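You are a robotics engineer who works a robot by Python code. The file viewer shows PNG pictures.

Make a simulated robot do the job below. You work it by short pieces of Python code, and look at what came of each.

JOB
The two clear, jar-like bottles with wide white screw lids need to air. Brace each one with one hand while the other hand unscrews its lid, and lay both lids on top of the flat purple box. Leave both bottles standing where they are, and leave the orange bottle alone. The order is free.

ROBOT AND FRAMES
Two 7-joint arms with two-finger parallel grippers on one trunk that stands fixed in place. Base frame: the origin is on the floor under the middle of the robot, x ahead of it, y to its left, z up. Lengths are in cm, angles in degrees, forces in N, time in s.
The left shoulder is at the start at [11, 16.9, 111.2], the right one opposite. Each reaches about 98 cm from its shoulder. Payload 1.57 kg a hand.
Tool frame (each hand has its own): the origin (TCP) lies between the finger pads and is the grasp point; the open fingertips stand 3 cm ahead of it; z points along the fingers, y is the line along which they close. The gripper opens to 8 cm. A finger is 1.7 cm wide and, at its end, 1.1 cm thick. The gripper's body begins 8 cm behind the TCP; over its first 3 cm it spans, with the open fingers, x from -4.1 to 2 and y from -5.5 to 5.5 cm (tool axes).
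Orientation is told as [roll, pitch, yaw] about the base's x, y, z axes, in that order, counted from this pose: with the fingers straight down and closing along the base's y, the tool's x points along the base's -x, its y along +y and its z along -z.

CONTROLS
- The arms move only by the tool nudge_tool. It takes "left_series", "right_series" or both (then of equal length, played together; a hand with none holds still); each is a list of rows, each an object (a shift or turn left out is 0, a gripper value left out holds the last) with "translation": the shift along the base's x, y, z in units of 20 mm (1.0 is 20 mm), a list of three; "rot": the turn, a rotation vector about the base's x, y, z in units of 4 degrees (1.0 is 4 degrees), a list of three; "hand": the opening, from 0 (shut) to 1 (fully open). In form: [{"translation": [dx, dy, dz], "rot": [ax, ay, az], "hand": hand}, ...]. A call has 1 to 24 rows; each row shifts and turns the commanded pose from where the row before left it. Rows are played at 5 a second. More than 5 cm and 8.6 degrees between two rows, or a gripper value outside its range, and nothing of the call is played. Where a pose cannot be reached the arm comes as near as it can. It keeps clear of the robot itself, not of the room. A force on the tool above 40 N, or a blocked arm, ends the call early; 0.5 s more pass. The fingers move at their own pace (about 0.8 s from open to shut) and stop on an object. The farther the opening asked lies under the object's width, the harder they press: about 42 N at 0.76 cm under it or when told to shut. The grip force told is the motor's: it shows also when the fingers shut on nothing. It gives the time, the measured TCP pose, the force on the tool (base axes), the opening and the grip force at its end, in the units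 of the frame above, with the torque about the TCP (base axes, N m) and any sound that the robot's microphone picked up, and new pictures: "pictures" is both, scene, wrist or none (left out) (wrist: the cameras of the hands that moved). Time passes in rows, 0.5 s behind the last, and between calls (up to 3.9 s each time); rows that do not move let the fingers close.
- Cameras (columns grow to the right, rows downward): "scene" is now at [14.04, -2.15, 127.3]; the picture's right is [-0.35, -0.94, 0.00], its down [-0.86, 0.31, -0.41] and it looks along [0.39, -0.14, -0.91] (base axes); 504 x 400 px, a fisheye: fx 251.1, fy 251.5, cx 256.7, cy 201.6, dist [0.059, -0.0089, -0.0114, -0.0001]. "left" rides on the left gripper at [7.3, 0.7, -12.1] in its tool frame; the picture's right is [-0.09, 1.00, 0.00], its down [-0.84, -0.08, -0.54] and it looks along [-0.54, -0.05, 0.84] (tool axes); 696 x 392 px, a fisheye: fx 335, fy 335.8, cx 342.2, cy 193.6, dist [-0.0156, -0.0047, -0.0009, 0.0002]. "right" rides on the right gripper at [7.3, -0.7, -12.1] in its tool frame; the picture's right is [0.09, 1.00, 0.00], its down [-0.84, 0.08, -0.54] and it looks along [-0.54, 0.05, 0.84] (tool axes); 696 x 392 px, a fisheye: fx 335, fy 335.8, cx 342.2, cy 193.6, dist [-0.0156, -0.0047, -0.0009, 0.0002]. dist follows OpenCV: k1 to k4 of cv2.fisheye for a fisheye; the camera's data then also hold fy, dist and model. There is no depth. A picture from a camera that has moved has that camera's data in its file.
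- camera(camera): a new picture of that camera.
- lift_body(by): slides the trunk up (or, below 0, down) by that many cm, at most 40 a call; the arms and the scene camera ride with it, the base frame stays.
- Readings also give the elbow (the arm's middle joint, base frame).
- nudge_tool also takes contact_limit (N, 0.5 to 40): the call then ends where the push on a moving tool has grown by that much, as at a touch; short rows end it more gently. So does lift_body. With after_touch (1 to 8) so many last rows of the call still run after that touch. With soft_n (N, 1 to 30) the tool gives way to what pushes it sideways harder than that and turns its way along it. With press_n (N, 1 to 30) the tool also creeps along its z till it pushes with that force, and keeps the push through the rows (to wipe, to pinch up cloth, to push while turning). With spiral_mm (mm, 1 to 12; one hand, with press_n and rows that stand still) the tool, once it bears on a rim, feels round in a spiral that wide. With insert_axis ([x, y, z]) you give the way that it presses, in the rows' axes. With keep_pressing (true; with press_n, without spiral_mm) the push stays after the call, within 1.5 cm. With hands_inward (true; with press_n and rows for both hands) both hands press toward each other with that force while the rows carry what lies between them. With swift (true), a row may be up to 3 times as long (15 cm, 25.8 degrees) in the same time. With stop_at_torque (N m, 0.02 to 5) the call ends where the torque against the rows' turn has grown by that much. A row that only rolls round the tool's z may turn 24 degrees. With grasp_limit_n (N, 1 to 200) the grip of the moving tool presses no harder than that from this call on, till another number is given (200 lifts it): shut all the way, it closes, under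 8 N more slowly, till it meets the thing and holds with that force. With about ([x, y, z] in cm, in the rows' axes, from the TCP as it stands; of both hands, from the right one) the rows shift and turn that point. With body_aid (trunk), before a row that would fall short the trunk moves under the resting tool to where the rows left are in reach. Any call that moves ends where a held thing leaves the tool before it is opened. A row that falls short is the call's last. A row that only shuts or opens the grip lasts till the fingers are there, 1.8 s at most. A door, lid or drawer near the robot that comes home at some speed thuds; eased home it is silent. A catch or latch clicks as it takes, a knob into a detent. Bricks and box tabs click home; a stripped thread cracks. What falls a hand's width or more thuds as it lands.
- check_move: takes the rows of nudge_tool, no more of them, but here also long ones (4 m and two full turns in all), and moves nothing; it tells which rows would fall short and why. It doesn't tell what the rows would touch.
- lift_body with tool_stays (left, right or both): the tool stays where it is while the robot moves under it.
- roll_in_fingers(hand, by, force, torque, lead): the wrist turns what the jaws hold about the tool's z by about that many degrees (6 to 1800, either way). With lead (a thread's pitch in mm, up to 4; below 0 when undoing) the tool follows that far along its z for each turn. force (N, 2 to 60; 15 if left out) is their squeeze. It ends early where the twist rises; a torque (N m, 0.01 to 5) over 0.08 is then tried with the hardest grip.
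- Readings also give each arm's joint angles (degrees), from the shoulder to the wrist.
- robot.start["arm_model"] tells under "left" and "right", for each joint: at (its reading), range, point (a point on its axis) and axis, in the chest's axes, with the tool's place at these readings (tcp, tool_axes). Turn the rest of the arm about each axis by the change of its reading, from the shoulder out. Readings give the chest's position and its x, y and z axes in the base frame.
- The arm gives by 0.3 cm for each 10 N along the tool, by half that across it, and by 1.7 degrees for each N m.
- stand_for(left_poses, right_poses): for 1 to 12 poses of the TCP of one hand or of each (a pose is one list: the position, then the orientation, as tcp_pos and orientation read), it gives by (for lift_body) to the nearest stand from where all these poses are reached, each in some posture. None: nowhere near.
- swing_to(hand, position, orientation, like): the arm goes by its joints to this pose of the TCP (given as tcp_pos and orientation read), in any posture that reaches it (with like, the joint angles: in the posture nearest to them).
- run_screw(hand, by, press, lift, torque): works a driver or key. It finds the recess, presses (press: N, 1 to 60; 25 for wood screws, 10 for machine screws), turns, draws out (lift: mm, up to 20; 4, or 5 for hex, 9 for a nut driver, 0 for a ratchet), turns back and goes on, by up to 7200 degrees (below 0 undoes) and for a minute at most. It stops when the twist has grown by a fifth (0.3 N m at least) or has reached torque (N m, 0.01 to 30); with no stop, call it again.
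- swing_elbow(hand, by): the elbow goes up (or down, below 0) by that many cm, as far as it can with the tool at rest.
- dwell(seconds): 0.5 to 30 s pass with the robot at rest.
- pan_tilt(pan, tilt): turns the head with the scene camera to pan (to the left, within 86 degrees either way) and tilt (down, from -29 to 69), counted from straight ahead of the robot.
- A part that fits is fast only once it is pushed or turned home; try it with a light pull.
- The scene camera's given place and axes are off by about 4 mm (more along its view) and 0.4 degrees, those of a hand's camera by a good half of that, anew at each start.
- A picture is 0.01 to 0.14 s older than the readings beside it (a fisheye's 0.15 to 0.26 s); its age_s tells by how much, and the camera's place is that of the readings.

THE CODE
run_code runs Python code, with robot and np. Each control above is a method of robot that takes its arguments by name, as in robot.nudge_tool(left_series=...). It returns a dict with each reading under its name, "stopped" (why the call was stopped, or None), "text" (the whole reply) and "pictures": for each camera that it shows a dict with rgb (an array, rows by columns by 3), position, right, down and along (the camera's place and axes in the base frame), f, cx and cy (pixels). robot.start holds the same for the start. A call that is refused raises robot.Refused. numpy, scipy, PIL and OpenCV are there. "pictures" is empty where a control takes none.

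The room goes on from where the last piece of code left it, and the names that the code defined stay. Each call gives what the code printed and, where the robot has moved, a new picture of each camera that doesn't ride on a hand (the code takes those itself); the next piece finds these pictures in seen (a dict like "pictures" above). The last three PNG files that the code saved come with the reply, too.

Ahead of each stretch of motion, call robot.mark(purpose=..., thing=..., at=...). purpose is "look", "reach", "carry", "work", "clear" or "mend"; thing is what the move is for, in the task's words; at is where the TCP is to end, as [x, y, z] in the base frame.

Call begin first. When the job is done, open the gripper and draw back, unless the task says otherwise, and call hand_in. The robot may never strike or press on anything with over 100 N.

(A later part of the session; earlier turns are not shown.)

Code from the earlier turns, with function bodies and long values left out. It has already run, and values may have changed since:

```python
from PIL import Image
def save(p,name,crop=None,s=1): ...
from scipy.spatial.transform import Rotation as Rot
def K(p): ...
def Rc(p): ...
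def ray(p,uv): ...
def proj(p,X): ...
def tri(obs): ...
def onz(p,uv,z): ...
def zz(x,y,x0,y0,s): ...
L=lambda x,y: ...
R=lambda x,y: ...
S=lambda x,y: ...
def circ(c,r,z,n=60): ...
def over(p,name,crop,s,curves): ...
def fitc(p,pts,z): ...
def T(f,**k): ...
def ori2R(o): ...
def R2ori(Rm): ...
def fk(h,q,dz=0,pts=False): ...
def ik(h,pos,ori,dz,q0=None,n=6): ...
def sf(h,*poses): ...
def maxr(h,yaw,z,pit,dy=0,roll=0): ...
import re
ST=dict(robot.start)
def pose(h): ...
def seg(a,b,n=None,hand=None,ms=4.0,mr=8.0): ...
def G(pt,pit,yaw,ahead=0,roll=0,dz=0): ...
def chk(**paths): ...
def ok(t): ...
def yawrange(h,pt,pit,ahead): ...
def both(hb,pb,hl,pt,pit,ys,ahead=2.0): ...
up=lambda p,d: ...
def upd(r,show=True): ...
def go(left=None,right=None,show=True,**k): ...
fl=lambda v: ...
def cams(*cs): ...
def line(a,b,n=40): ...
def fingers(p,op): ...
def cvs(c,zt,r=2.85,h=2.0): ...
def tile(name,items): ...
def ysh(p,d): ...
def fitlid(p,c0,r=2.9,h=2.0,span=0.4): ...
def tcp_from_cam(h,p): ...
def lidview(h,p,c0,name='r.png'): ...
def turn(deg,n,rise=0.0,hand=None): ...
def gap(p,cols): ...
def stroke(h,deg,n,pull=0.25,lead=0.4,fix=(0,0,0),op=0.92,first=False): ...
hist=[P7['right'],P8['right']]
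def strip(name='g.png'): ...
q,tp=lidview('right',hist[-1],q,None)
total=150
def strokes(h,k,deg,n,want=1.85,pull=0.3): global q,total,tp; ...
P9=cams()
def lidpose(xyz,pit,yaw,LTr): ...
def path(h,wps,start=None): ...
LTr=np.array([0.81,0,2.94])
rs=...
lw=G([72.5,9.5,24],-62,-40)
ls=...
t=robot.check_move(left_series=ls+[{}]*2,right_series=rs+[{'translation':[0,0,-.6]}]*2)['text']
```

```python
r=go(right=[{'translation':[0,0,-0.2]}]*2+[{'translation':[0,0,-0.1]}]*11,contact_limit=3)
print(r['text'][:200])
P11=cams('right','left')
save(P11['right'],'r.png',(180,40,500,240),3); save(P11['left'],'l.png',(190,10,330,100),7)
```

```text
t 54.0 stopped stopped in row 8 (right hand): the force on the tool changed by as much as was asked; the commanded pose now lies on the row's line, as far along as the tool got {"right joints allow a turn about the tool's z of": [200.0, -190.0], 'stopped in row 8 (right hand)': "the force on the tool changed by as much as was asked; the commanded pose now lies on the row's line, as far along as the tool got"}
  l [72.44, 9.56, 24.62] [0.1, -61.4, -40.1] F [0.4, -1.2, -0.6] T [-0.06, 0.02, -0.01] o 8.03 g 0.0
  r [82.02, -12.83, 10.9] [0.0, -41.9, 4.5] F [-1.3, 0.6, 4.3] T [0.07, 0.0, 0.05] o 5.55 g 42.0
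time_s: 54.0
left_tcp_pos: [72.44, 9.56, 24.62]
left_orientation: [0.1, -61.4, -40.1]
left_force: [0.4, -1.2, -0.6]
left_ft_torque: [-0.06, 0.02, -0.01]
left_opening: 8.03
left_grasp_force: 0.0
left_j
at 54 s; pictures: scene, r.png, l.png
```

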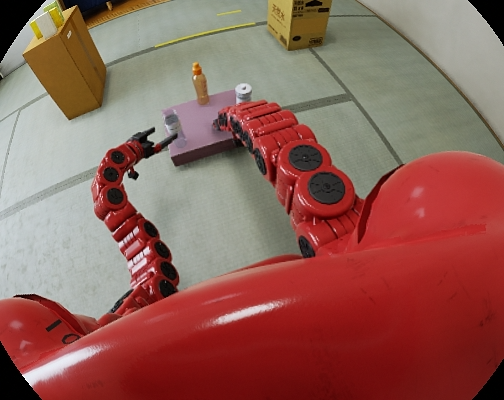

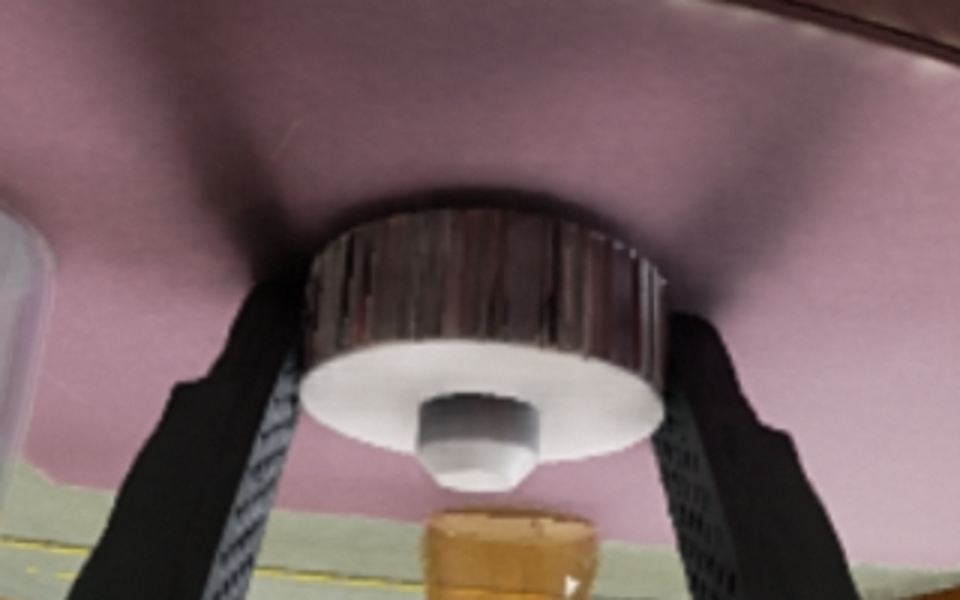

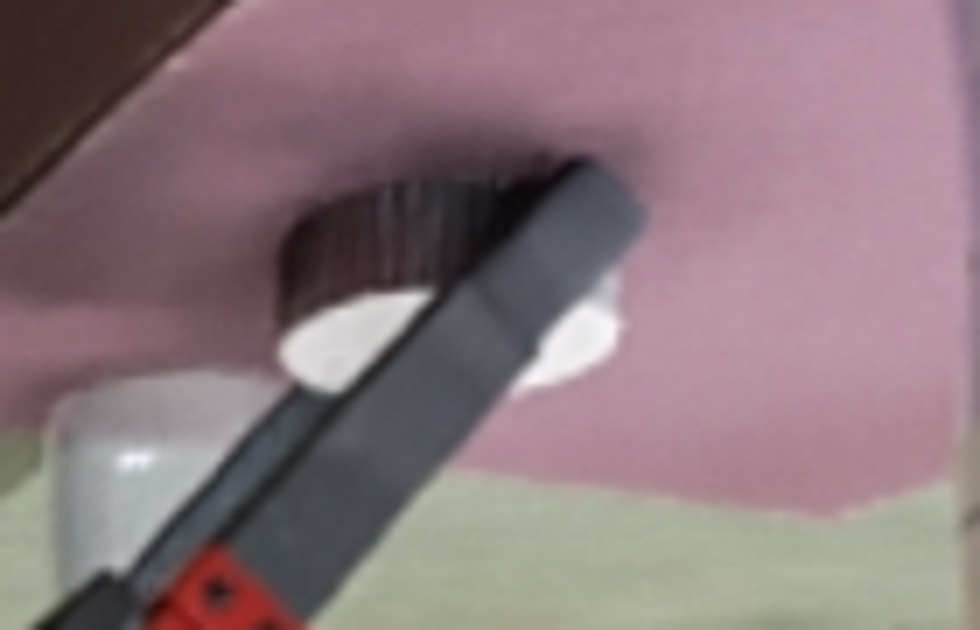

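```python
br=np.array([82.85,-22.85])
prr=G([*br,14.2],-62,24,9.5)
p0=pose('right')
rs=[{'hand':0.88}]+path('right',[((p0[0]+[-1.5,0,2.5],p0[1]),2),(G([76.5,-13.5,16.5],-47,7),2),(G([73.5,-18,18.5],-54,14),3),(G([73.5,-24,19],-60,21),3),(prr,2)])
for x in rs[5:]: x['hand']=1.0
lw2=G([71.5,-2,29],-60,-48)
ls=[{}]*5+path('left',[(G([70.5,7.5,28],-61,-42),3),(lw2,5)])
t=robot.check_move(left_series=ls,right_series=rs)['text']; print(t,len(ls),len(rs))
if ok(t):
    robot.mark(purpose='clear',thing='white lid of the left clear bottle',at=[76.5,-13.5,16.5])
    r=go(right=rs[:1],show=False)
    robot.mark(purpose='reach',thing='right clear bottle',at=fl(G([*br,14.2],-62,24,0.7)[0]))
    r=go(left=ls[1:],right=rs[1:])
    P12=cams()
    qr=fitlid(P12['right'],[*br,24.9],h=1.9); ql=fitlid(P12['left'],[82.75,-22.6,24.9],h=1.9); print(qr,ql)
    over(P12['right'],'r.png',(0,0,696,392),2,cvs(qr,qr[2],2.9,1.9)+[(circ(qr,2.5,14.2),'yellow')])
    over(P12['left'],'l.png',(0,0,696,392),2,cvs(ql,ql[2],2.9,1.9))
```

```text
right hand would fall short: row 7, 8 (row 7: joint 3, 4 at its end (1 is at the shoulder); short by 2.1 cm and 3.0 degrees; another posture of the arm reaches the last pose; with body_aid the robot looks for a place from which the rows are in reach) 13 13
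at 54 s; pictures: scene
```

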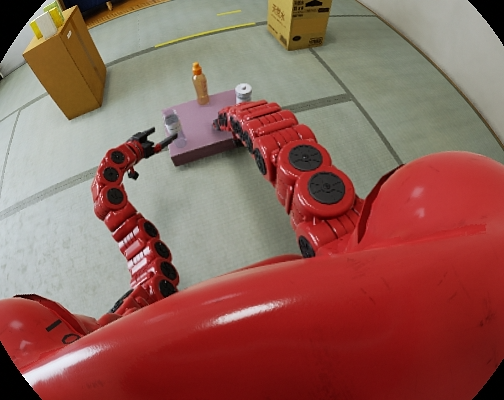

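```python
print(ST['right_joint angles'],ST['right_elbow'],ST['left_joint angles'],ST['left_elbow'])
gr=G([*br,14.2],-62,24,0.7); sft=3*np.array([-np.cos(np.radians(29)),np.sin(np.radians(29)),0])
V={}
for nm,w in {
 'a':[(G([77,-13.5,16],-44,10),2),(G([74.8,-18,17.5],-48,20),3),(G([74.5,-23.5,18.5],-55,24),3),(prr,2)],
 'b':[(G([77,-13.5,15],-44,12),2),(G([75,-18,16.5],-48,22),3),(G([74.8,-23.5,17.5],-55,25),3),(prr,2)],
 'c':[(G([77,-13.5,16],-43,10),2),(G([74.8,-18,18],-45,20),3),(G([74.8,-23.5,19.5],-50,24),3),(G([*br,14.2],-55,24,9.5),2)]}.items():
    rs=[{'hand':0.88}]+path('right',[((p0[0]+[-1.5,0,2.5],p0[1]),2)]+w); V[nm]=rs
    g_=gr if nm!='c' else G([*br,14.2],-55,24,0.7)
    print(nm,robot.check_move(right_series=rs+seg(w[-1][0],g_,5)+seg(g_,(g_[0]+sft,g_[1]),3))['text'])
```

```text
[-3.7, 28.1, 0.5, -9.2, 12.5, -1.8, -13.7] [51.02, -14.69, 42.77] [22.8, 9.1, -11.8, 22.7, 28.5, -27.6, -52.7] [37.79, 19.49, 29.77]
a every row is in reach
b every row is in reach
c every row is in reach
at 54 s; pictures: scene
```

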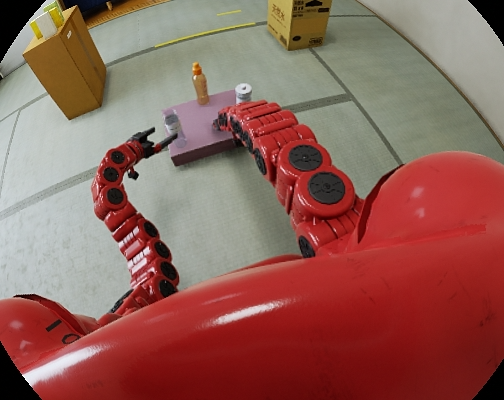

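```python
for x2,pt in ((73.8,-46),(74.1,-46),(74.4,-46)):
    w=[(G([76.5,-13.5,15.5],-43,10),2),(G([x2,-17.3,17],pt,19),3),(G([x2,-23.5,18.3],-54,24),3),(prr,2)]
    rs=[{'hand':0.88}]+path('right',[((p0[0]+[-1.5,0,2.5],p0[1]),2)]+w); V[x2]=rs
    print(x2,robot.check_move(left_series=ls,right_series=rs)['text'][:200])
for s in (2.5,3.0,3.5):
    sf_=sft*s/3; c2=np.r_[82.75,-22.65,24.1]+sf_
    rp=[x[0] for x in w]+[gr,(gr[0]+sf_,gr[1])]
    for pit in (-58,-64):
        ys=[-45,-50,-53,-56,-59,-62,-45,-29,-15,-8,-5,-2,1,4]
        lp=[pose('left')]*2+[G([70.5,7.5,28],-61,-42),lw2,lw2,G(c2,pit,-50,9)]+[G(c2,pit,y,1.9) for y in ys]
        t=chk(left=lp,right=rp+[rp[-1]]*len(ys))
        m=re.search(r'short: row ([\d, ]+)',t)
        print(s,pit,[ys[int(i)-7] if int(i)>6 else 'r'+i for i in m.group(1).replace(' ','').split(',')] if m else t,t[:5],t[t.find('('):][:70])
```

```text
73.8 every row is in reach
74.1 every row is in reach
74.4 every row is in reach
2.5 -58 [-59, -62, 1, 4] left  (row 11: the arm can't take that pose from this posture; short by 0.2 
2.5 -64 [-59, -62, 1, 4] left  (row 11: the arm can't take that pose from this posture; short by 0.2 
3.0 -58 [-59, -62, 1, 4] left  (row 11: the arm can't take that pose from this posture; short by 0.2 
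3.0 -64 [-62, 4] left  (row 12: the arm can't take that pose from this posture; short by 0.2 
3.5 -58 [-62, 4] left  (row 12: the arm can't take that pose from this posture; short by 0.2 
3.5 -64 [-62, 4] left  (row 12: the arm can't take that pose from this posture; short by 0.2
at 54 s; pictures: scene
```

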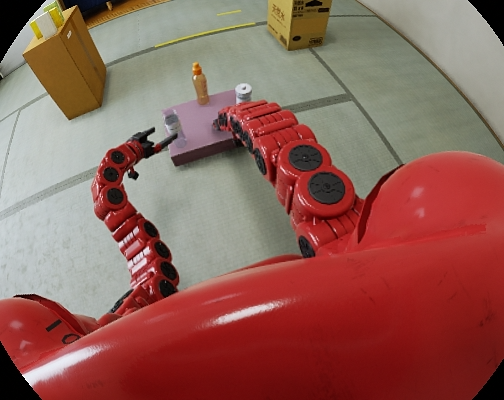

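```python
rs=V[73.8]
for x in rs[5:]: x['hand']=1.0
robot.mark(purpose='clear',thing='white lid of the left clear bottle',at=fl(p0[0]))
r=go(right=rs[:1],show=False)
robot.mark(purpose='reach',thing='right clear bottle',at=fl(gr[0]))
r=go(left=ls[1:],right=rs[1:])
P12=cams()
qr=fitlid(P12['right'],[*br,24.9],h=1.9); ql=fitlid(P12['left'],[82.75,-22.6,24.9],h=1.9); print(qr,ql)
over(P12['right'],'r.png',(0,0,696,392),2,cvs(qr,qr[2],2.9,1.9)+[(circ(qr,2.5,14.2),'yellow')])
over(P12['left'],'l.png',(0,0,696,392),2,cvs(ql,ql[2],2.9,1.9))
```

```text
t 58.5 stopped None {"left joints allow a turn about the tool's z of": [140.0, -230.0], "right joints allow a turn about the tool's z of": [140.0, -270.0]}
  l [71.28, -2.0, 28.87] [0.0, -59.8, -47.8] F [-0.1, -0.2, -0.2] T [0.06, 0.0, 0.0] o 8.03 g 0.2
  r [75.16, -26.16, 18.35] [-0.1, -61.8, 23.9] F [0.2, 0.3, 0.2] T [0.0, 0.0, 0.02] o 7.98 g 0.0
[ 82.89 -22.57  24.89] [ 82.52 -22.27  24.9 ]
at 59 s; pictures: scene, r.png, l.png
```

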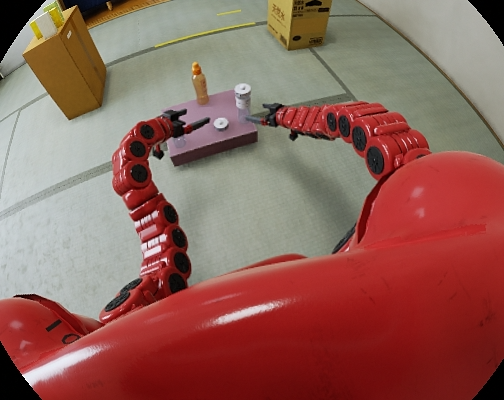

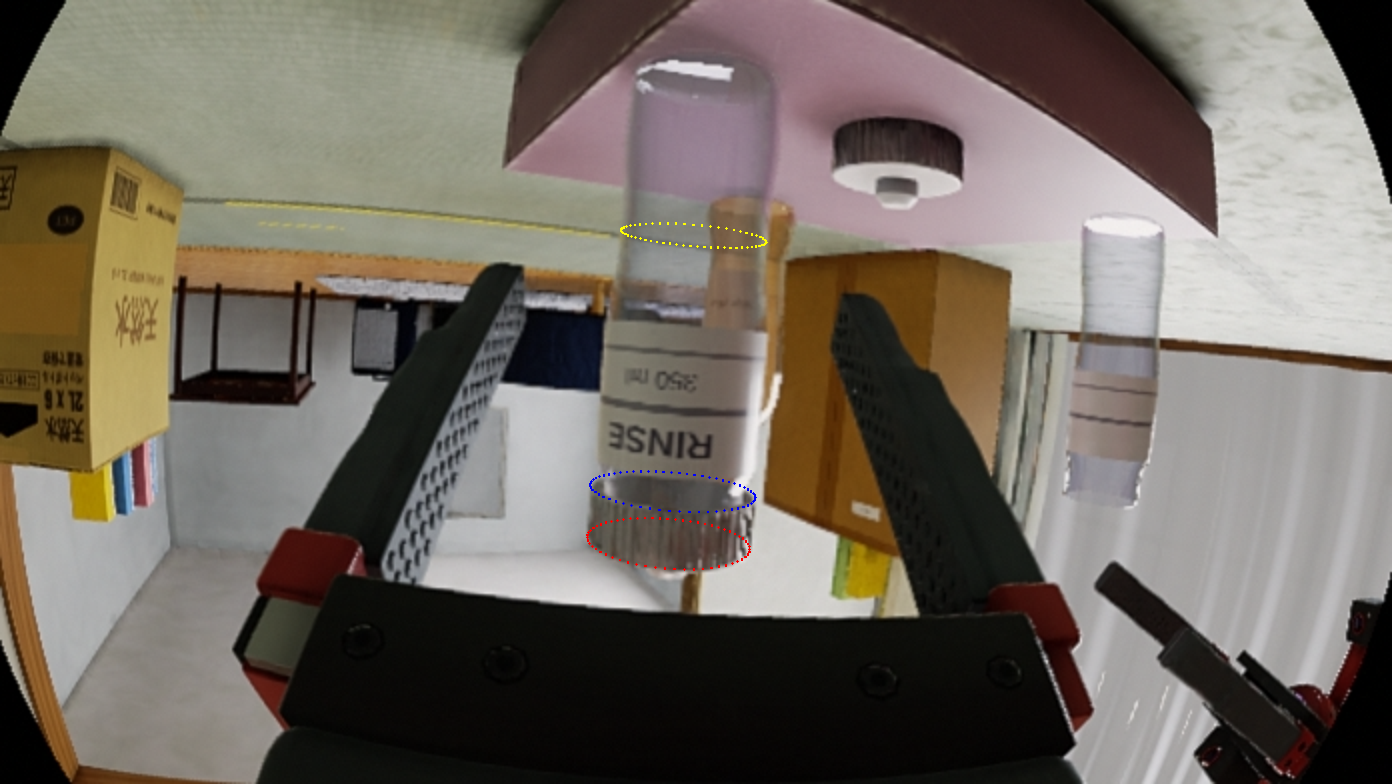

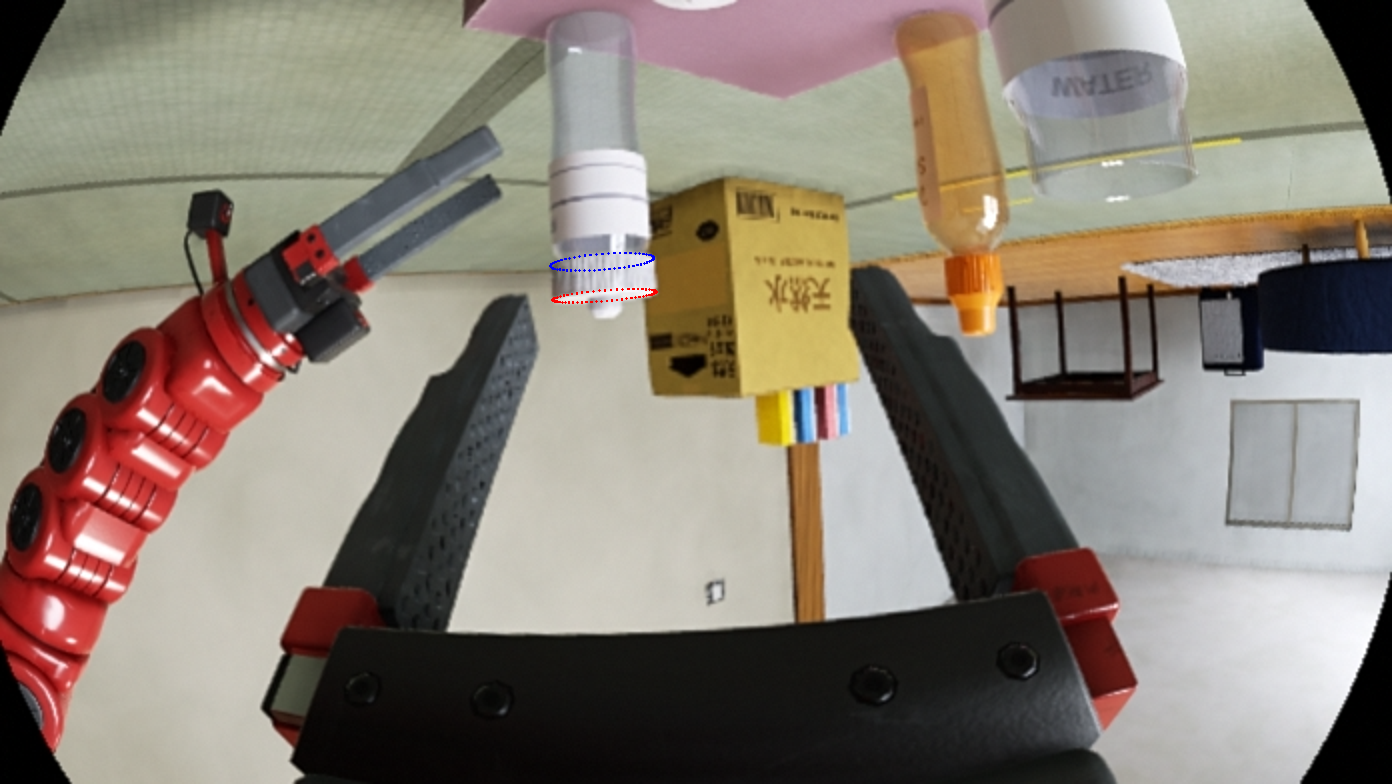

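```python
def yr(h,pt,pit,ahead):
    out=[]
    for sg in (-1,1):
        ys=[-29+sg*(8+1.5*i) for i in range(20)]
        t=chk(**{h:[G(pt,pit,-40,9)]+[G(pt,pit,y,ahead) for y in ys]})
        m=re.search(r'short: row (\d+)',t); i=int(m.group(1))-3 if m else 19
        out.append(None if i<0 else ys[i])
    return out
for s in (0,1,2,3):
    c2=np.r_[82.6,-22.45,24.2]+sft*s/3
    print(s,{pit:yr('left',c2,pit,2.0) for pit in (-58,-62,-66,-70)})
for pit in (-60,-64,-66):
    print(pit,chk(left=[G([76,-6,20],pit,-17,2.0)]+[G([x,-4.4,9.0],pit,-15,2.0) for x in (79.5,80,80.5,81)])[:120])
```

```text
0 {-58: [-43.0, -13.5], -62: [-46.0, -12.0], -66: [-47.5, -10.5], -70: [-47.5, -10.5]}
1 {-58: [-49.0, -7.5], -62: [-52.0, -6.0], -66: [-52.0, -6.0], -70: [-52.0, -6.0]}
2 {-58: [-55.0, -3.0], -62: [-55.0, -1.5], -66: [-56.5, -1.5], -70: [-55.0, -1.5]}
3 {-58: [-59.5, 1.5], -62: [-59.5, 1.5], -66: [-59.5, 3.0], -70: [-59.5, 1.5]}
-60 every row is in reach
-64 every row is in reach
-66 every row is in reach
at 59 s; pictures: scene
```

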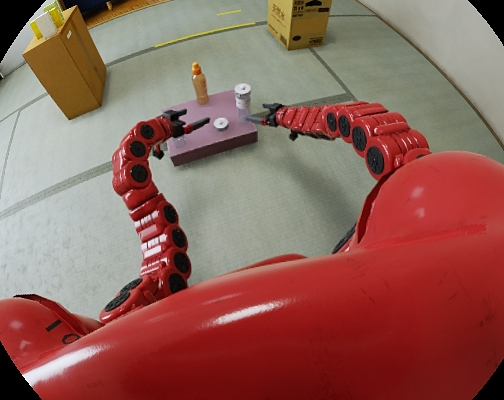

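```python
gr=ysh(G([82.9,-22.6,14.2],-62,24,0.7),0.1)
CR=np.array([82.6,-22.45,24.3])
pre=G(CR,-66,-45,7.5)
rs=seg(pose('right'),gr,9); ls=seg(pose('left'),pre,9)
t=robot.check_move(left_series=ls,right_series=rs)['text']; print(t)
if ok(t):
    robot.mark(purpose='reach',thing='right clear bottle and its lid',at=fl(gr[0]))
    r=go(left=ls,right=rs)
    P13=cams()
    ql=fitlid(P13['left'],[82.6,-22.45,24.9],h=1.9); print(ql)
    over(P13['right'],'r.png',(0,0,696,392),2,[(circ(qr,2.5,14.2),'yellow')])
    over(P13['left'],'l.png',(0,0,696,392),2,cvs(ql,ql[2],2.9,1.9))
```

```text
every row is in reach
t 60.9 stopped None {"left joints allow a turn about the tool's z of": [130.0, -320.0], "right joints allow a turn about the tool's z of": [120.0, -270.0]}
  l [78.12, -17.44, 27.34] [0.4, -66.3, -45.6] F [0.2, -0.3, -0.4] T [0.0, -0.01, 0.01] o 8.03 g 0.1
  r [82.39, -22.76, 14.56] [0.3, -61.8, 23.8] F [0.2, 0.2, 0.7] T [-0.03, 0.02, 0.0] o 7.98 g 0.0
[ 82.85 -22.35  25.11]
at 61 s; pictures: scene, r.png, l.png
```

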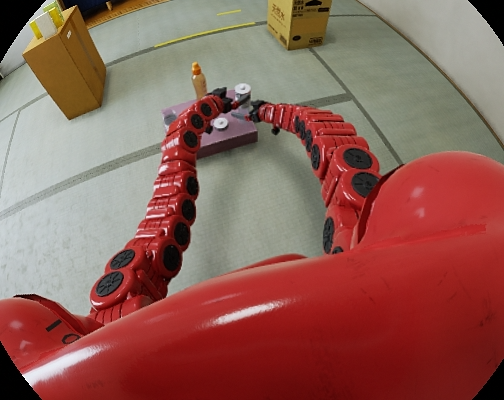

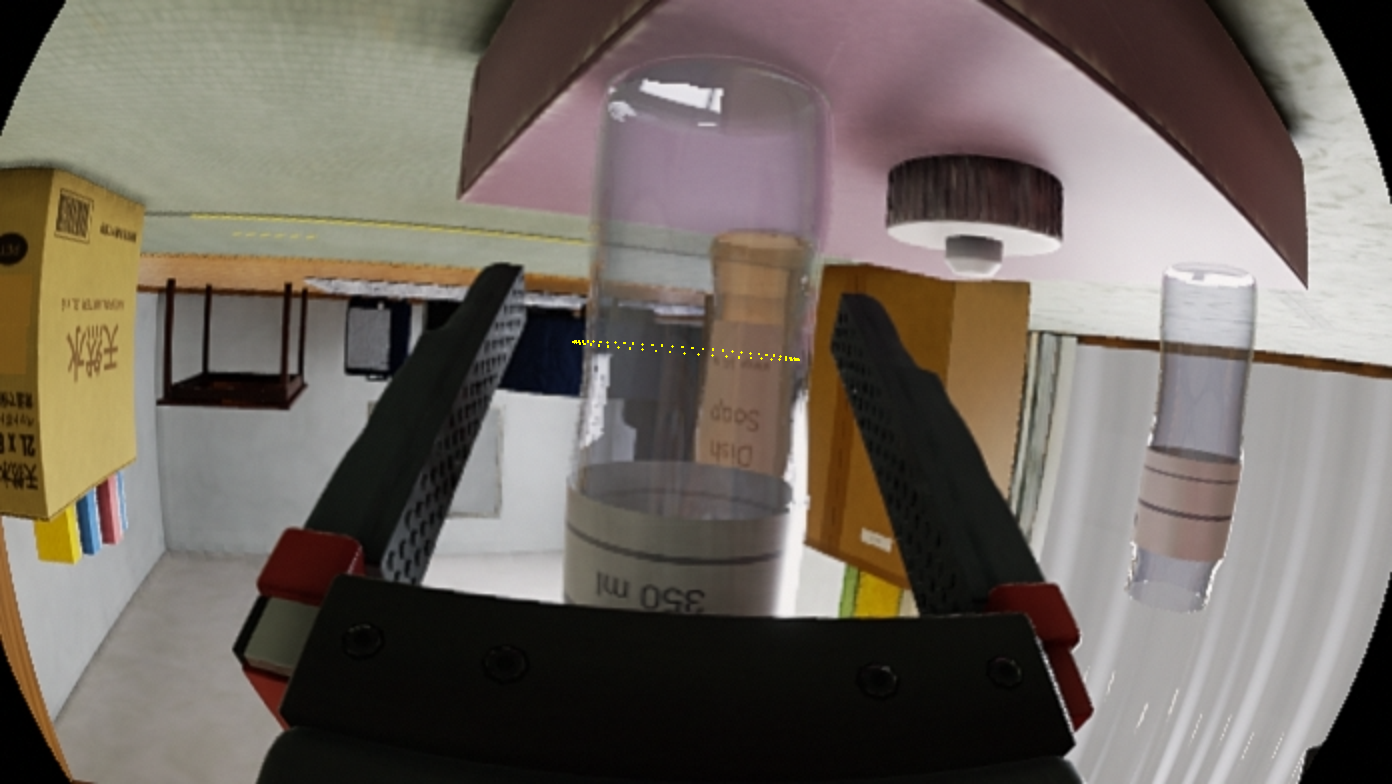

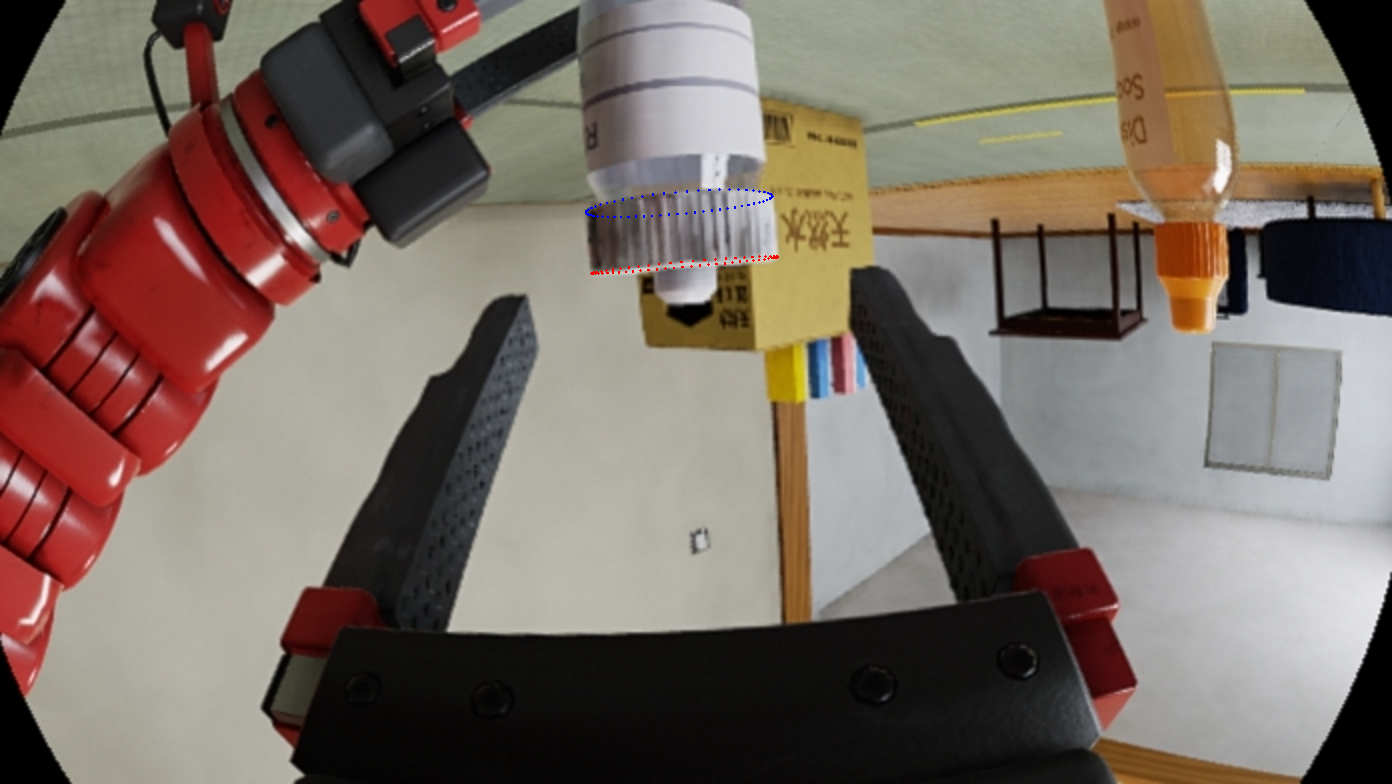

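```python
d=0.55*pose('right')[1][:,1]; d[2]=0
r=go(right=[{'translation':list(d/4),'hand':0.92},{'translation':list(d/4),'hand':0.85},{'hand':0.72},{'hand':0.6},{'hand':0.0}])
P14=cams()
ql=fitlid(P14['left'],ql,h=1.9); print(ql)
over(P14['right'],'r.png',(0,0,696,392),1,[(circ(qr,2.5,14.2),'yellow')])
over(P14['left'],'l.png',(250,0,450,200),4,cvs(ql,ql[2],2.9,1.9))
CR=ql-[0,0,.6]-0.15*pose('left')[1][:,1]; print(CR,{(pit,a):yr('left',CR,pit,a) for pit in (-66,-68) for a in (1.9,2.1)})
```

```text
t 62.9 stopped None {'left_mean force': [-0.24, 0.14, 0.21], 'right_mean force': [0.2, -0.07, 0.83], "right joints allow a turn about the tool's z of": [120.0, -270.0]}
  l [78.1, -17.48, 27.35] [0.4, -66.3, -45.6] F [0.6, 0.1, 0.2] T [0.03, -0.02, -0.01] o 8.03 g 0.1
  r [82.18, -22.53, 14.4] [0.0, -62.2, 24.0] F [1.1, 0.6, 2.9] T [0.03, -0.02, -0.04] o 5.23 g 41.9
[ 82.84 -22.24  25.08]
[ 82.7335026  -22.34563203  24.47957908] {(-66, 1.9): [-47.5, -10.5], (-66, 2.1): [-49.0, -9.0], (-68, 1.9): [-47.5, -9.0], (-68, 2.1): [-49.0, -9.0]}
at 63 s; pictures: scene, r.png, l.png
```

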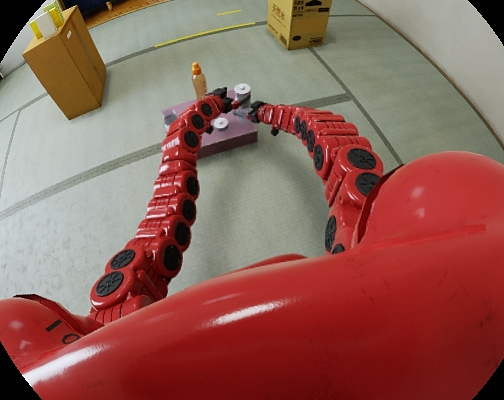

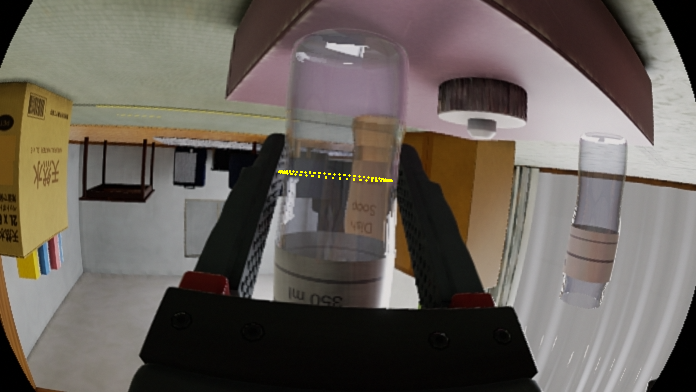

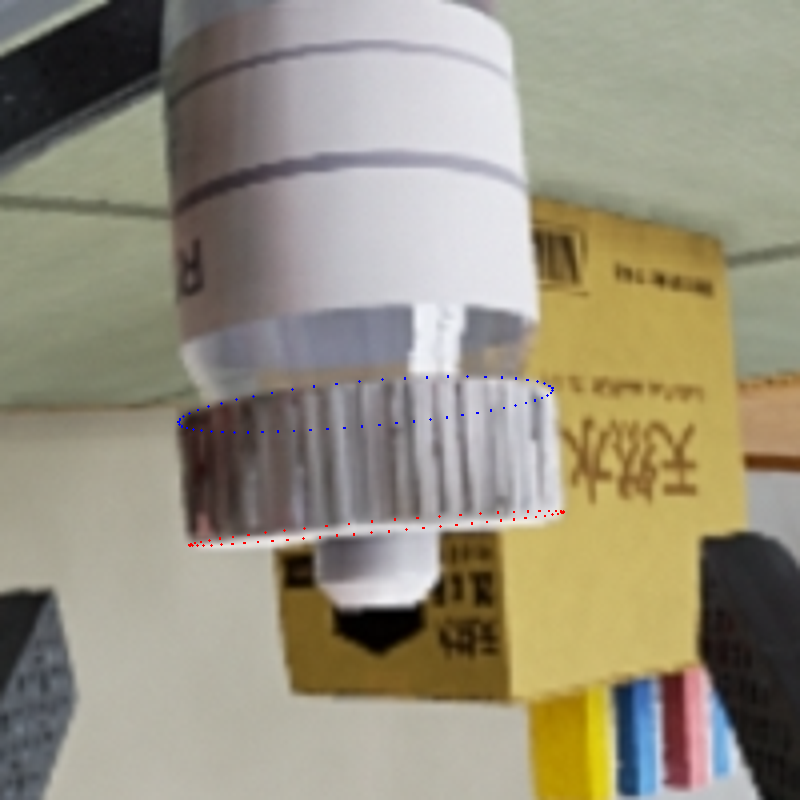

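```python
g=G(CR,-66.5,-45.5,2.0)
robot.mark(purpose='reach',thing='white lid of the right clear bottle',at=fl(g[0]))
r=go(left=seg(pose('left'),g,6,hand=0.92))
P15=cams('left')
q,tp=lidview('left',P15['left'],ql,'l.png')
```

```text
t 65.5 stopped None {"left joints allow a turn about the tool's z of": [90.0, -260.0]}
  l [81.42, -21.17, 25.29] [0.1, -66.2, -45.5] F [-0.5, -0.5, -0.1] T [0.01, 0.02, -0.03] o 7.41 g 0.1
  r [82.13, -22.48, 14.4] [0.2, -62.1, 23.8] F [0.1, 0.6, 0.6] T [0.04, -0.02, -0.01] o 5.23 g 41.5
lid [ 82.73 -22.18  25.02] tcp [ 81.33 -21.22  25.29] [  0.  -66.3 -45.4] in tool [0.13 0.32 1.87]
at 66 s; pictures: scene, l.png
```

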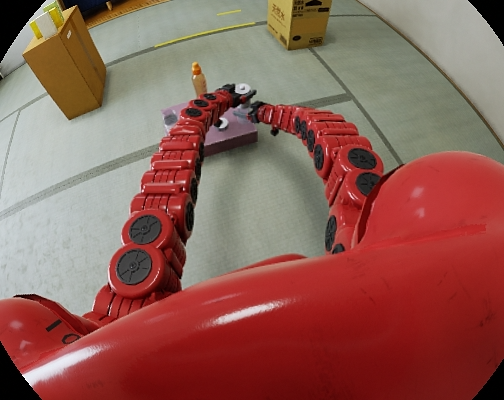

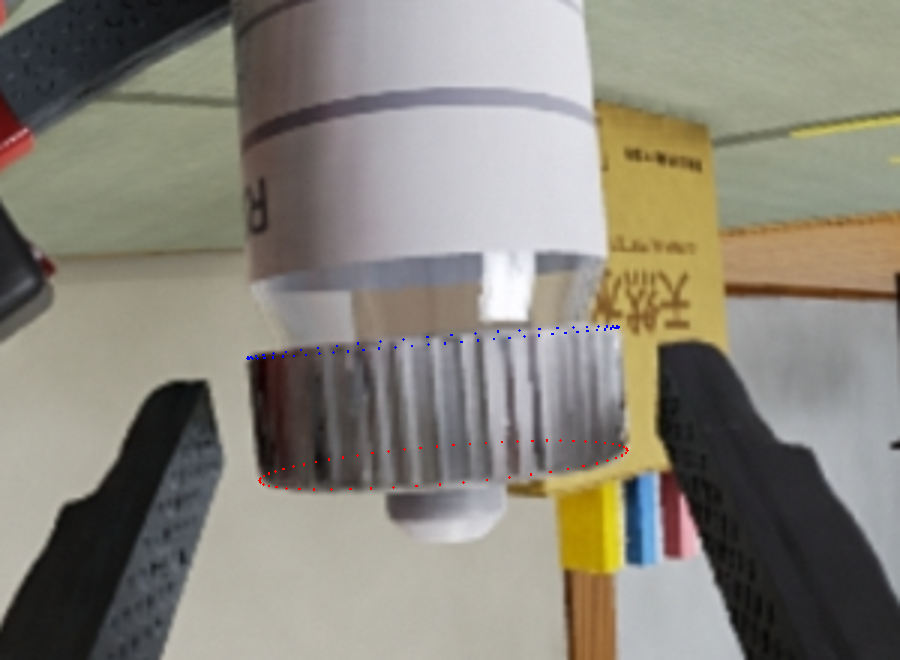

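```python
LT=np.array([0.1,0.05,1.82]); ab=list(map(float,pose('left')[1]@LT))
rows=[{'hand':0.0}]+turn(34,7,0.03)+[{},{}]
t=chk(left=[(tp[0]+tp[1]@LT-Rot.from_euler('z',a,degrees=True).as_matrix()@tp[1]@LT,Rot.from_euler('z',a,degrees=True).as_matrix()@tp[1]) for a in (8,17,25,34,36)]); print(t)
robot.mark(purpose='work',thing='white lid of the right clear bottle',at=fl(G(CR,-66.5,-11.5,1.9)[0]))
r=go(left=rows,about=ab)
hist=[P15['left'],cams('left')['left']]
q,tp=lidview('left',hist[-1],q,None); strip()
P16=cams('right')
Image.fromarray(np.hstack([P14['right']['rgb'][:,200:500],P16['right']['rgb'][:,200:500]]).astype(np.uint8)).resize((1200,784),Image.BICUBIC).save('r.png')
```

```text
every row is in reach
t 68.1 stopped None {'left_mean force': [3.63, 0.01, 0.44], 'right_mean force': [-3.47, -0.11, 1.53], "left joints allow a turn about the tool's z of": [0.0, 0.0]}
  l [81.08, -21.93, 25.18] [-0.9, -66.7, -10.6] F [4.1, 0.8, -1.1] T [-0.12, -0.18, 0.0] o 5.55 g 41.8
  r [82.05, -22.42, 14.38] [0.1, -62.5, 24.0] F [-4.4, -0.6, 2.0] T [0.12, -0.18, 0.03] o 5.23 g 41.6
lid [ 82.62 -22.02  25.21] tcp [ 80.95 -21.92  25.47] [ -1.  -66.7 -10.7] in tool [0.13 0.25 1.86]
at 68 s; pictures: scene, g.png, r.png
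```

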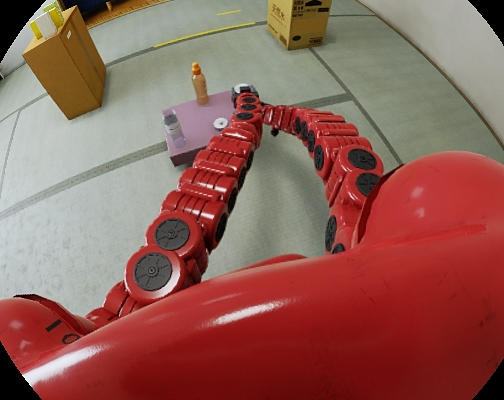

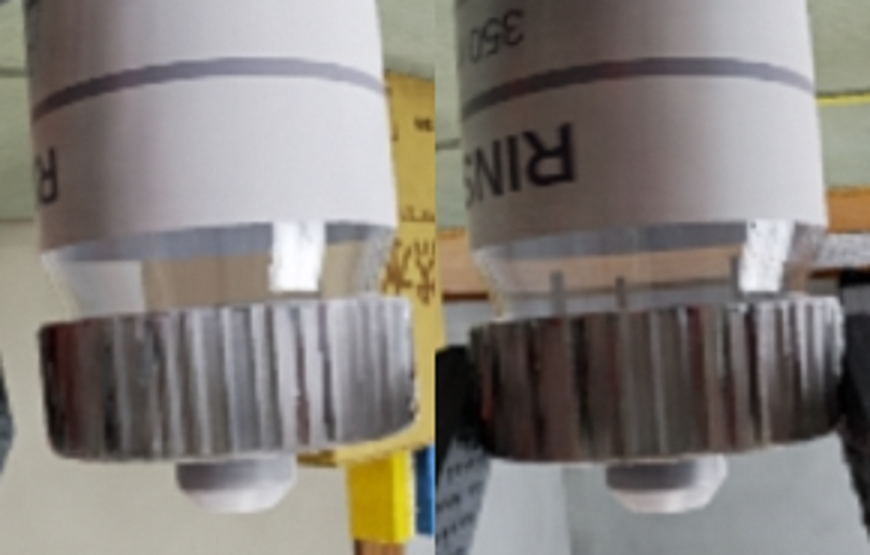

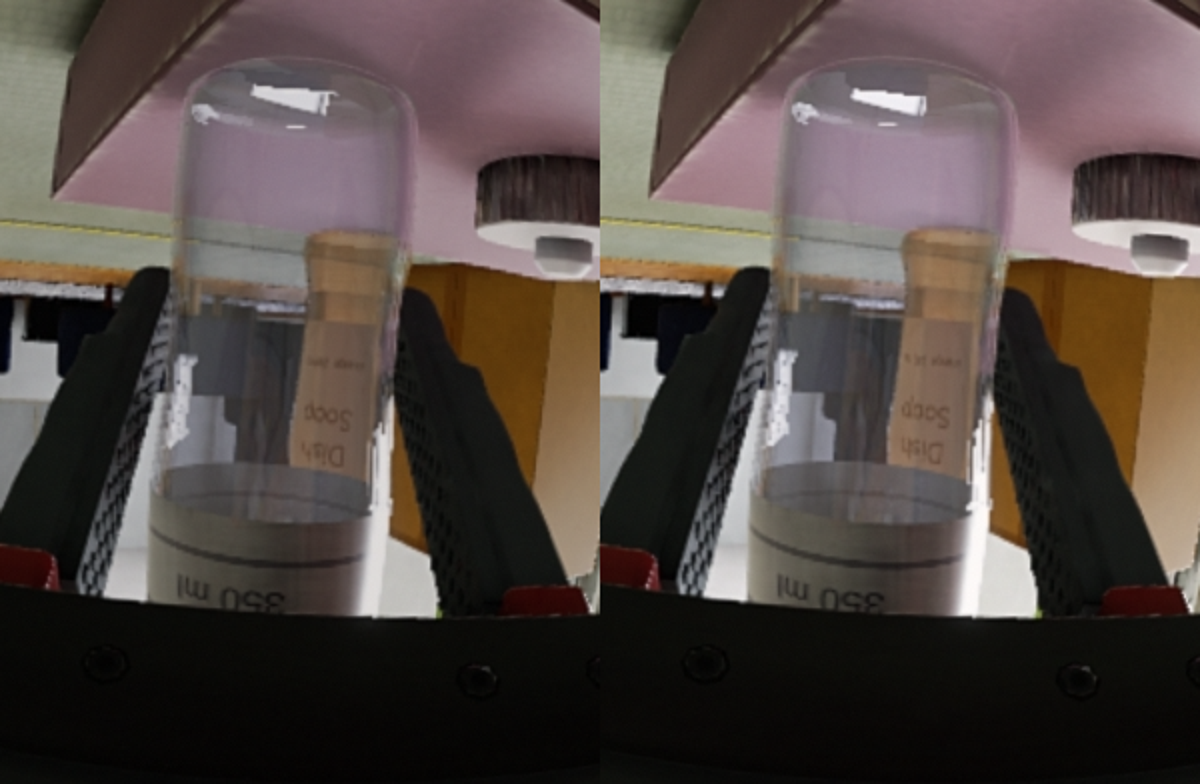

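```python
total=34
def bad(r): return r['stopped'] or any('reach' in kk for kk in r) or max(np.linalg.norm(r[h+'_mean force']) for h in ('left','right'))>12
for i in range(4):
    r=stroke('left',34,5,pull=0,lead=0.33,op=0.86); total+=34
    hist.append(cams('left')['left']); q,tp=lidview('left',hist[-1],q,None)
    e=tp[1].T@(q-[0,0,.6]-tp[0])
    if bad(r) or abs(e[2]-1.86)>.35 or abs(e[0]-.1)>.35: break
print(total); strip()
```

```text
t 73.0 stopped None {'left_mean force': [7.23, -0.19, -5.66], 'right_mean force': [-6.45, 0.66, 5.66], "left joints allow a turn about the tool's z of": [0.0, 0.0]}
  l [80.88, -21.82, 25.26] [-0.1, -66.8, -11.2] F [6.2, -1.3, -6.2] T [0.06, -0.25, -0.03] o 5.53 g 41.6
  r [82.08, -22.39, 14.42] [-0.8, -62.8, 24.9] F [-6.6, 0.1, 4.1] T [-0.09, -0.35, 0.1] o 5.22 g 40.6
lid [ 82.58 -22.1   25.08] tcp [ 80.85 -21.96  25.16] [ -0.  -66.5 -11.4] in tool [-0.06  0.2   1.85]
t 78.3 stopped None {'left_mean force': [4.96, -0.06, 2.02], 'right_mean force': [-4.36, 0.17, 0.02], "left joints allow a turn about the tool's z of": [0.0, -10.0]}
  l [80.88, -21.83, 25.43] [0.0, -66.8, -11.4] F [4.5, 0.1, 1.4] T [-0.1, -0.26, -0.07] o 5.58 g 41.9
  r [82.05, -22.36, 14.37] [-0.1, -62.7, 24.3] F [-5.2, 0.6, -0.3] T [0.1, -0.32, 0.04] o 5.24 g 40.9
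lid [ 82.48 -22.04  25.14] tcp [ 80.9  -21.97  25.47] [ -0.  -66.9 -11.3] in tool [0.24 0.24 1.8 ]
t 83.2 stopped None {'left_mean force': [2.21, 0.23, -2.65], 'right_mean force': [-2.4, -0.58, 5.68], "left joints allow a turn about the tool's z of": [40.0, 0.0]}
  l [80.97, -21.81, 25.26] [-0.5, -66.4, -10.8] F [3.6, 0.3, -1.9] T [-0.07, -0.08, 0.04] o 5.54 g 41.4
  r [82.07, -22.51, 14.43] [0.4, -62.5, 23.7] F [-2.2, -0.6, 5.3] T [0.05, -0.16, -0.05] o 5.24 g 41.0
lid [ 82.55 -22.04  25.23] tcp [ 80.8  -21.92  25.42] [ -0.6 -66.4 -10.7] in tool [0.02 0.23 1.91]
t 87.6 stopped None {'left_mean force': [1.6, 1.14, 0.18], 'right_mean force': [-3.17, -0.13, 4.24], "left joints allow a turn about the tool's z of": [10.0, 0.0]}
  l [80.84, -21.85, 25.45] [-0.5, -66.4, -10.9] F [2.4, 0.6, -0.1] T [0.01, -0.01, 0.01] o 5.54 g 41.8
  r [82.06, -22.55, 14.42] [0.1, -62.5, 24.0] F [-2.3, -0.2, 4.4] T [-0.02, -0.28, -0.01] o 5.24 g 41.0
lid [ 82.77 -21.97  25.14] tcp [ 81.04 -21.86  25.4 ] [ -0.4 -66.3 -10.9] in tool [0.1  0.23 1.92]
170
at 88 s; pictures: scene, g.png
```

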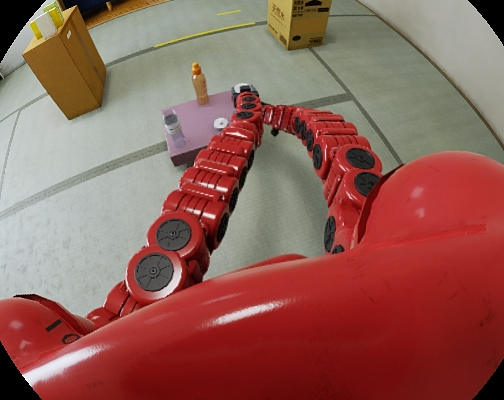

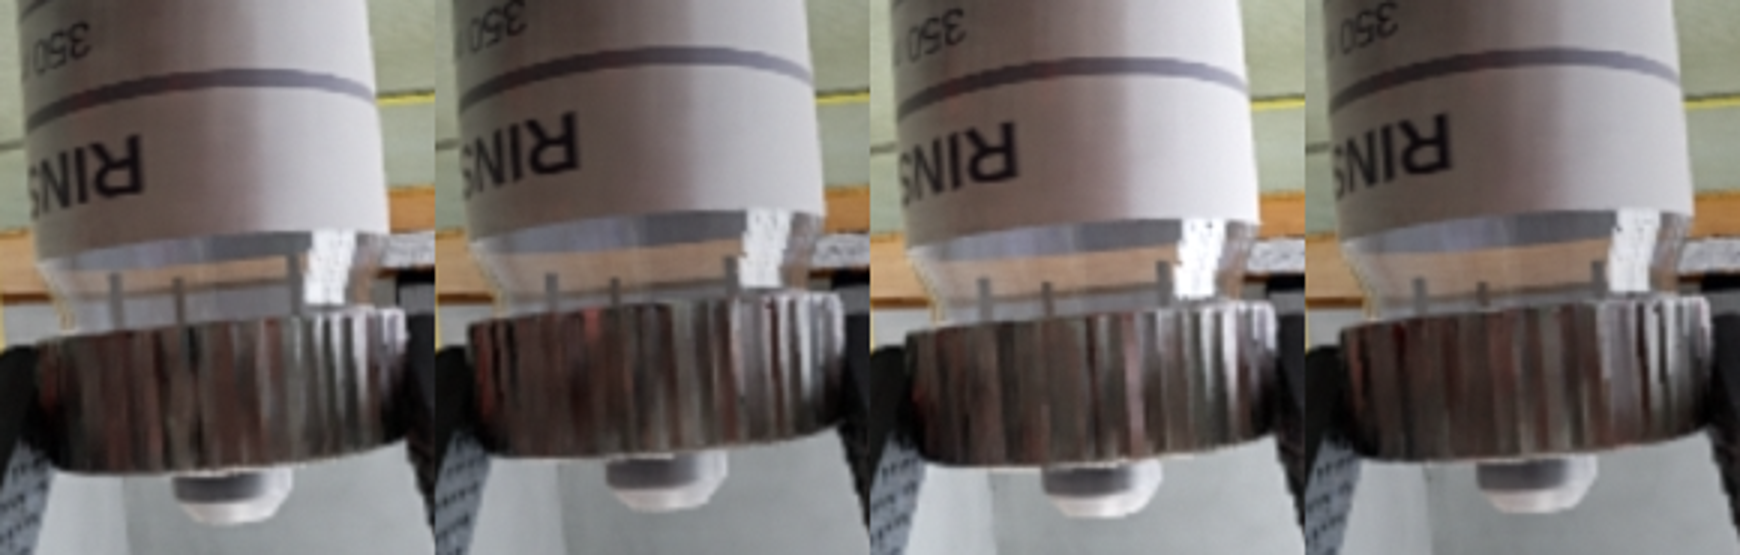

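```python
for i in range(3):
    r=stroke('left',34,5,pull=0.3 if i==2 else 0,lead=0.33,op=0.86,first=True); total+=34
    hist.append(cams('left')['left']); q,tp=lidview('left',hist[-1],q,None)
    e=tp[1].T@(q-[0,0,.6]-tp[0])
    if bad(r) or abs(e[2]-1.86)>.35 or abs(e[0]-.1)>.35: break
print(total); strip()
```

```text
t 92.4 stopped None {'left_mean force': [2.99, 0.8, -2.44], 'right_mean force': [-4.08, -0.92, 5.81], "left joints allow a turn about the tool's z of": [0.0, -20.0]}
  l [80.9, -21.84, 25.32] [-0.4, -66.5, -11.0] F [4.6, -0.4, -3.9] T [-0.07, -0.01, 0.03] o 5.57 g 41.6
  r [82.11, -22.41, 14.48] [-0.3, -62.6, 24.4] F [-4.8, -0.2, 6.5] T [0.04, -0.32, 0.06] o 5.24 g 40.4
lid [ 82.68 -22.02  25.25] tcp [ 80.89 -21.89  25.41] [ -0.5 -66.5 -10.8] in tool [-0.01  0.23  1.93]
t 96.8 stopped None {'left_mean force': [4.66, 1.39, 0.1], 'right_mean force': [-6.64, 0.58, 10.14], "left joints allow a turn about the tool's z of": [80.0, -40.0]}
  l [80.91, -21.87, 25.51] [0.0, -66.6, -11.6] F [5.9, 1.0, 0.3] T [0.06, -0.01, 0.0] o 5.58 g 41.5
  r [82.14, -22.4, 14.45] [0.4, -63.0, 23.9] F [-5.7, 0.6, 9.8] T [0.2, -0.32, 0.03] o 5.24 g 40.6
lid [ 82.74 -22.07  25.18] tcp [ 80.9  -21.91  25.41] [ -0.2 -66.4 -11.4] in tool [0.02 0.22 2.02]
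238
at 97 s; pictures: scene, g.png
```

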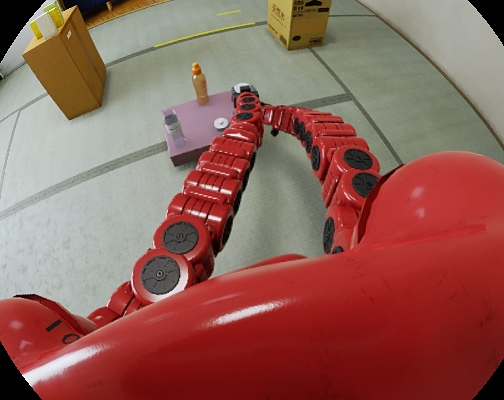

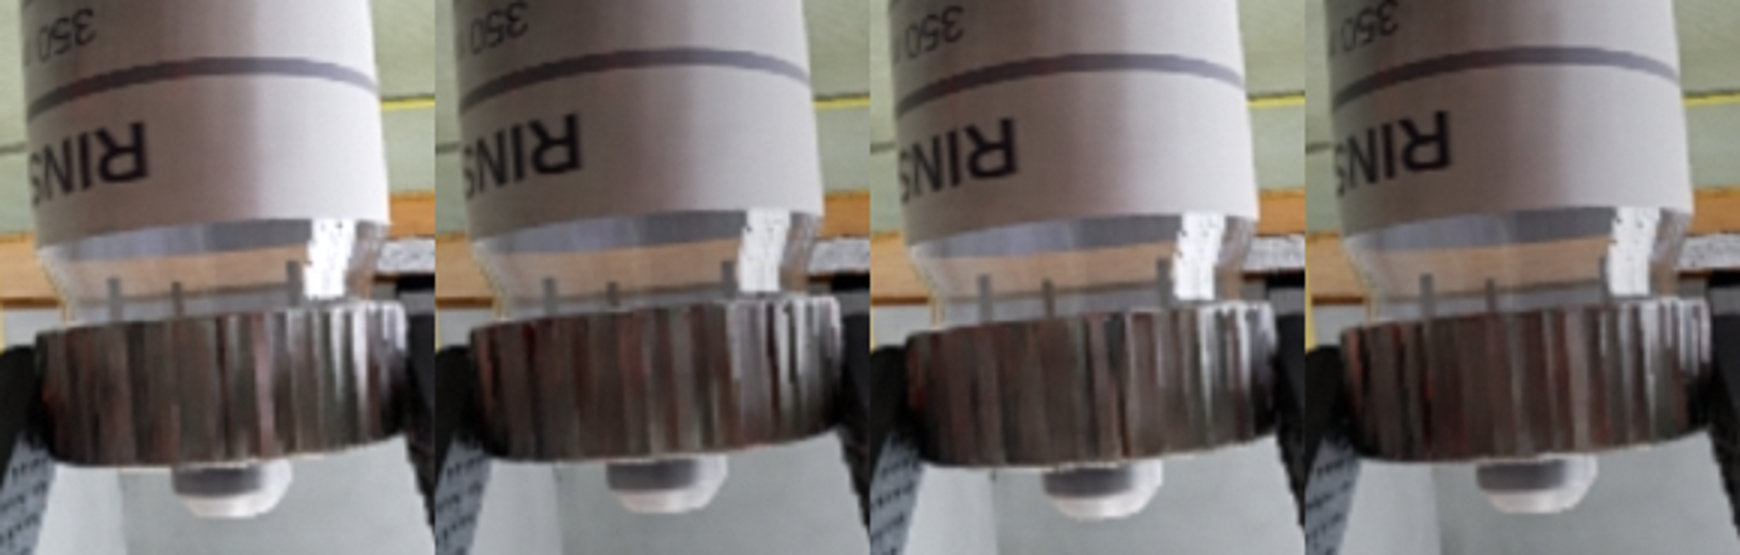

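```python
for i in range(2):
    r=stroke('left',34,5,pull=0.35 if i==1 else 0,lead=0.25,op=0.86,first=True); total+=34
    hist.append(cams('left')['left']); q,tp=lidview('left',hist[-1],q,None)
    e=tp[1].T@(q-[0,0,.6]-tp[0])
    if r['stopped'] or np.linalg.norm(r['right_mean force'])>25 or abs(e[2]-1.9)>.35 or abs(e[0]-.1)>.35: break
print(total); strip()
```

```text
t 101.6 stopped None {'left_mean force': [1.56, 1.62, 0.23], 'right_mean force': [-2.77, -0.72, 12.49], "left joints allow a turn about the tool's z of": [80.0, -40.0]}
  l [80.92, -21.91, 25.54] [-0.2, -66.4, -11.2] F [2.4, 1.7, 0.3] T [0.04, -0.06, 0.02] o 5.57 g 42.4
  r [82.18, -22.52, 14.35] [0.5, -62.9, 23.7] F [-3.1, -1.9, 12.7] T [0.28, -0.26, 0.0] o 5.24 g 40.6
lid [ 82.77 -22.11  25.49] tcp [ 80.96 -22.    25.76] [ -0.3 -66.4 -11.2] in tool [0.08 0.26 1.99]
t 105.9 stopped None {'left_mean force': [0.54, 0.63, 0.52], 'right_mean force': [-0.59, 0.05, 12.0], "left joints allow a turn about the tool's z of": [90.0, -40.0]}
  l [80.77, -21.95, 25.82] [0.1, -66.6, -11.8] F [0.1, 0.7, 0.1] T [-0.01, -0.03, -0.01] o 5.61 g 41.7
  r [82.21, -22.52, 14.35] [0.5, -62.7, 23.6] F [-1.9, -0.9, 13.5] T [0.14, -0.01, -0.01] o 5.2 g 40.3
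lid [ 82.66 -22.24  25.61] tcp [ 80.77 -22.08  25.94] [ -0.  -66.7 -11.8] in tool [0.1  0.23 2.09]
306
at 106 s; pictures: scene, g.png
```

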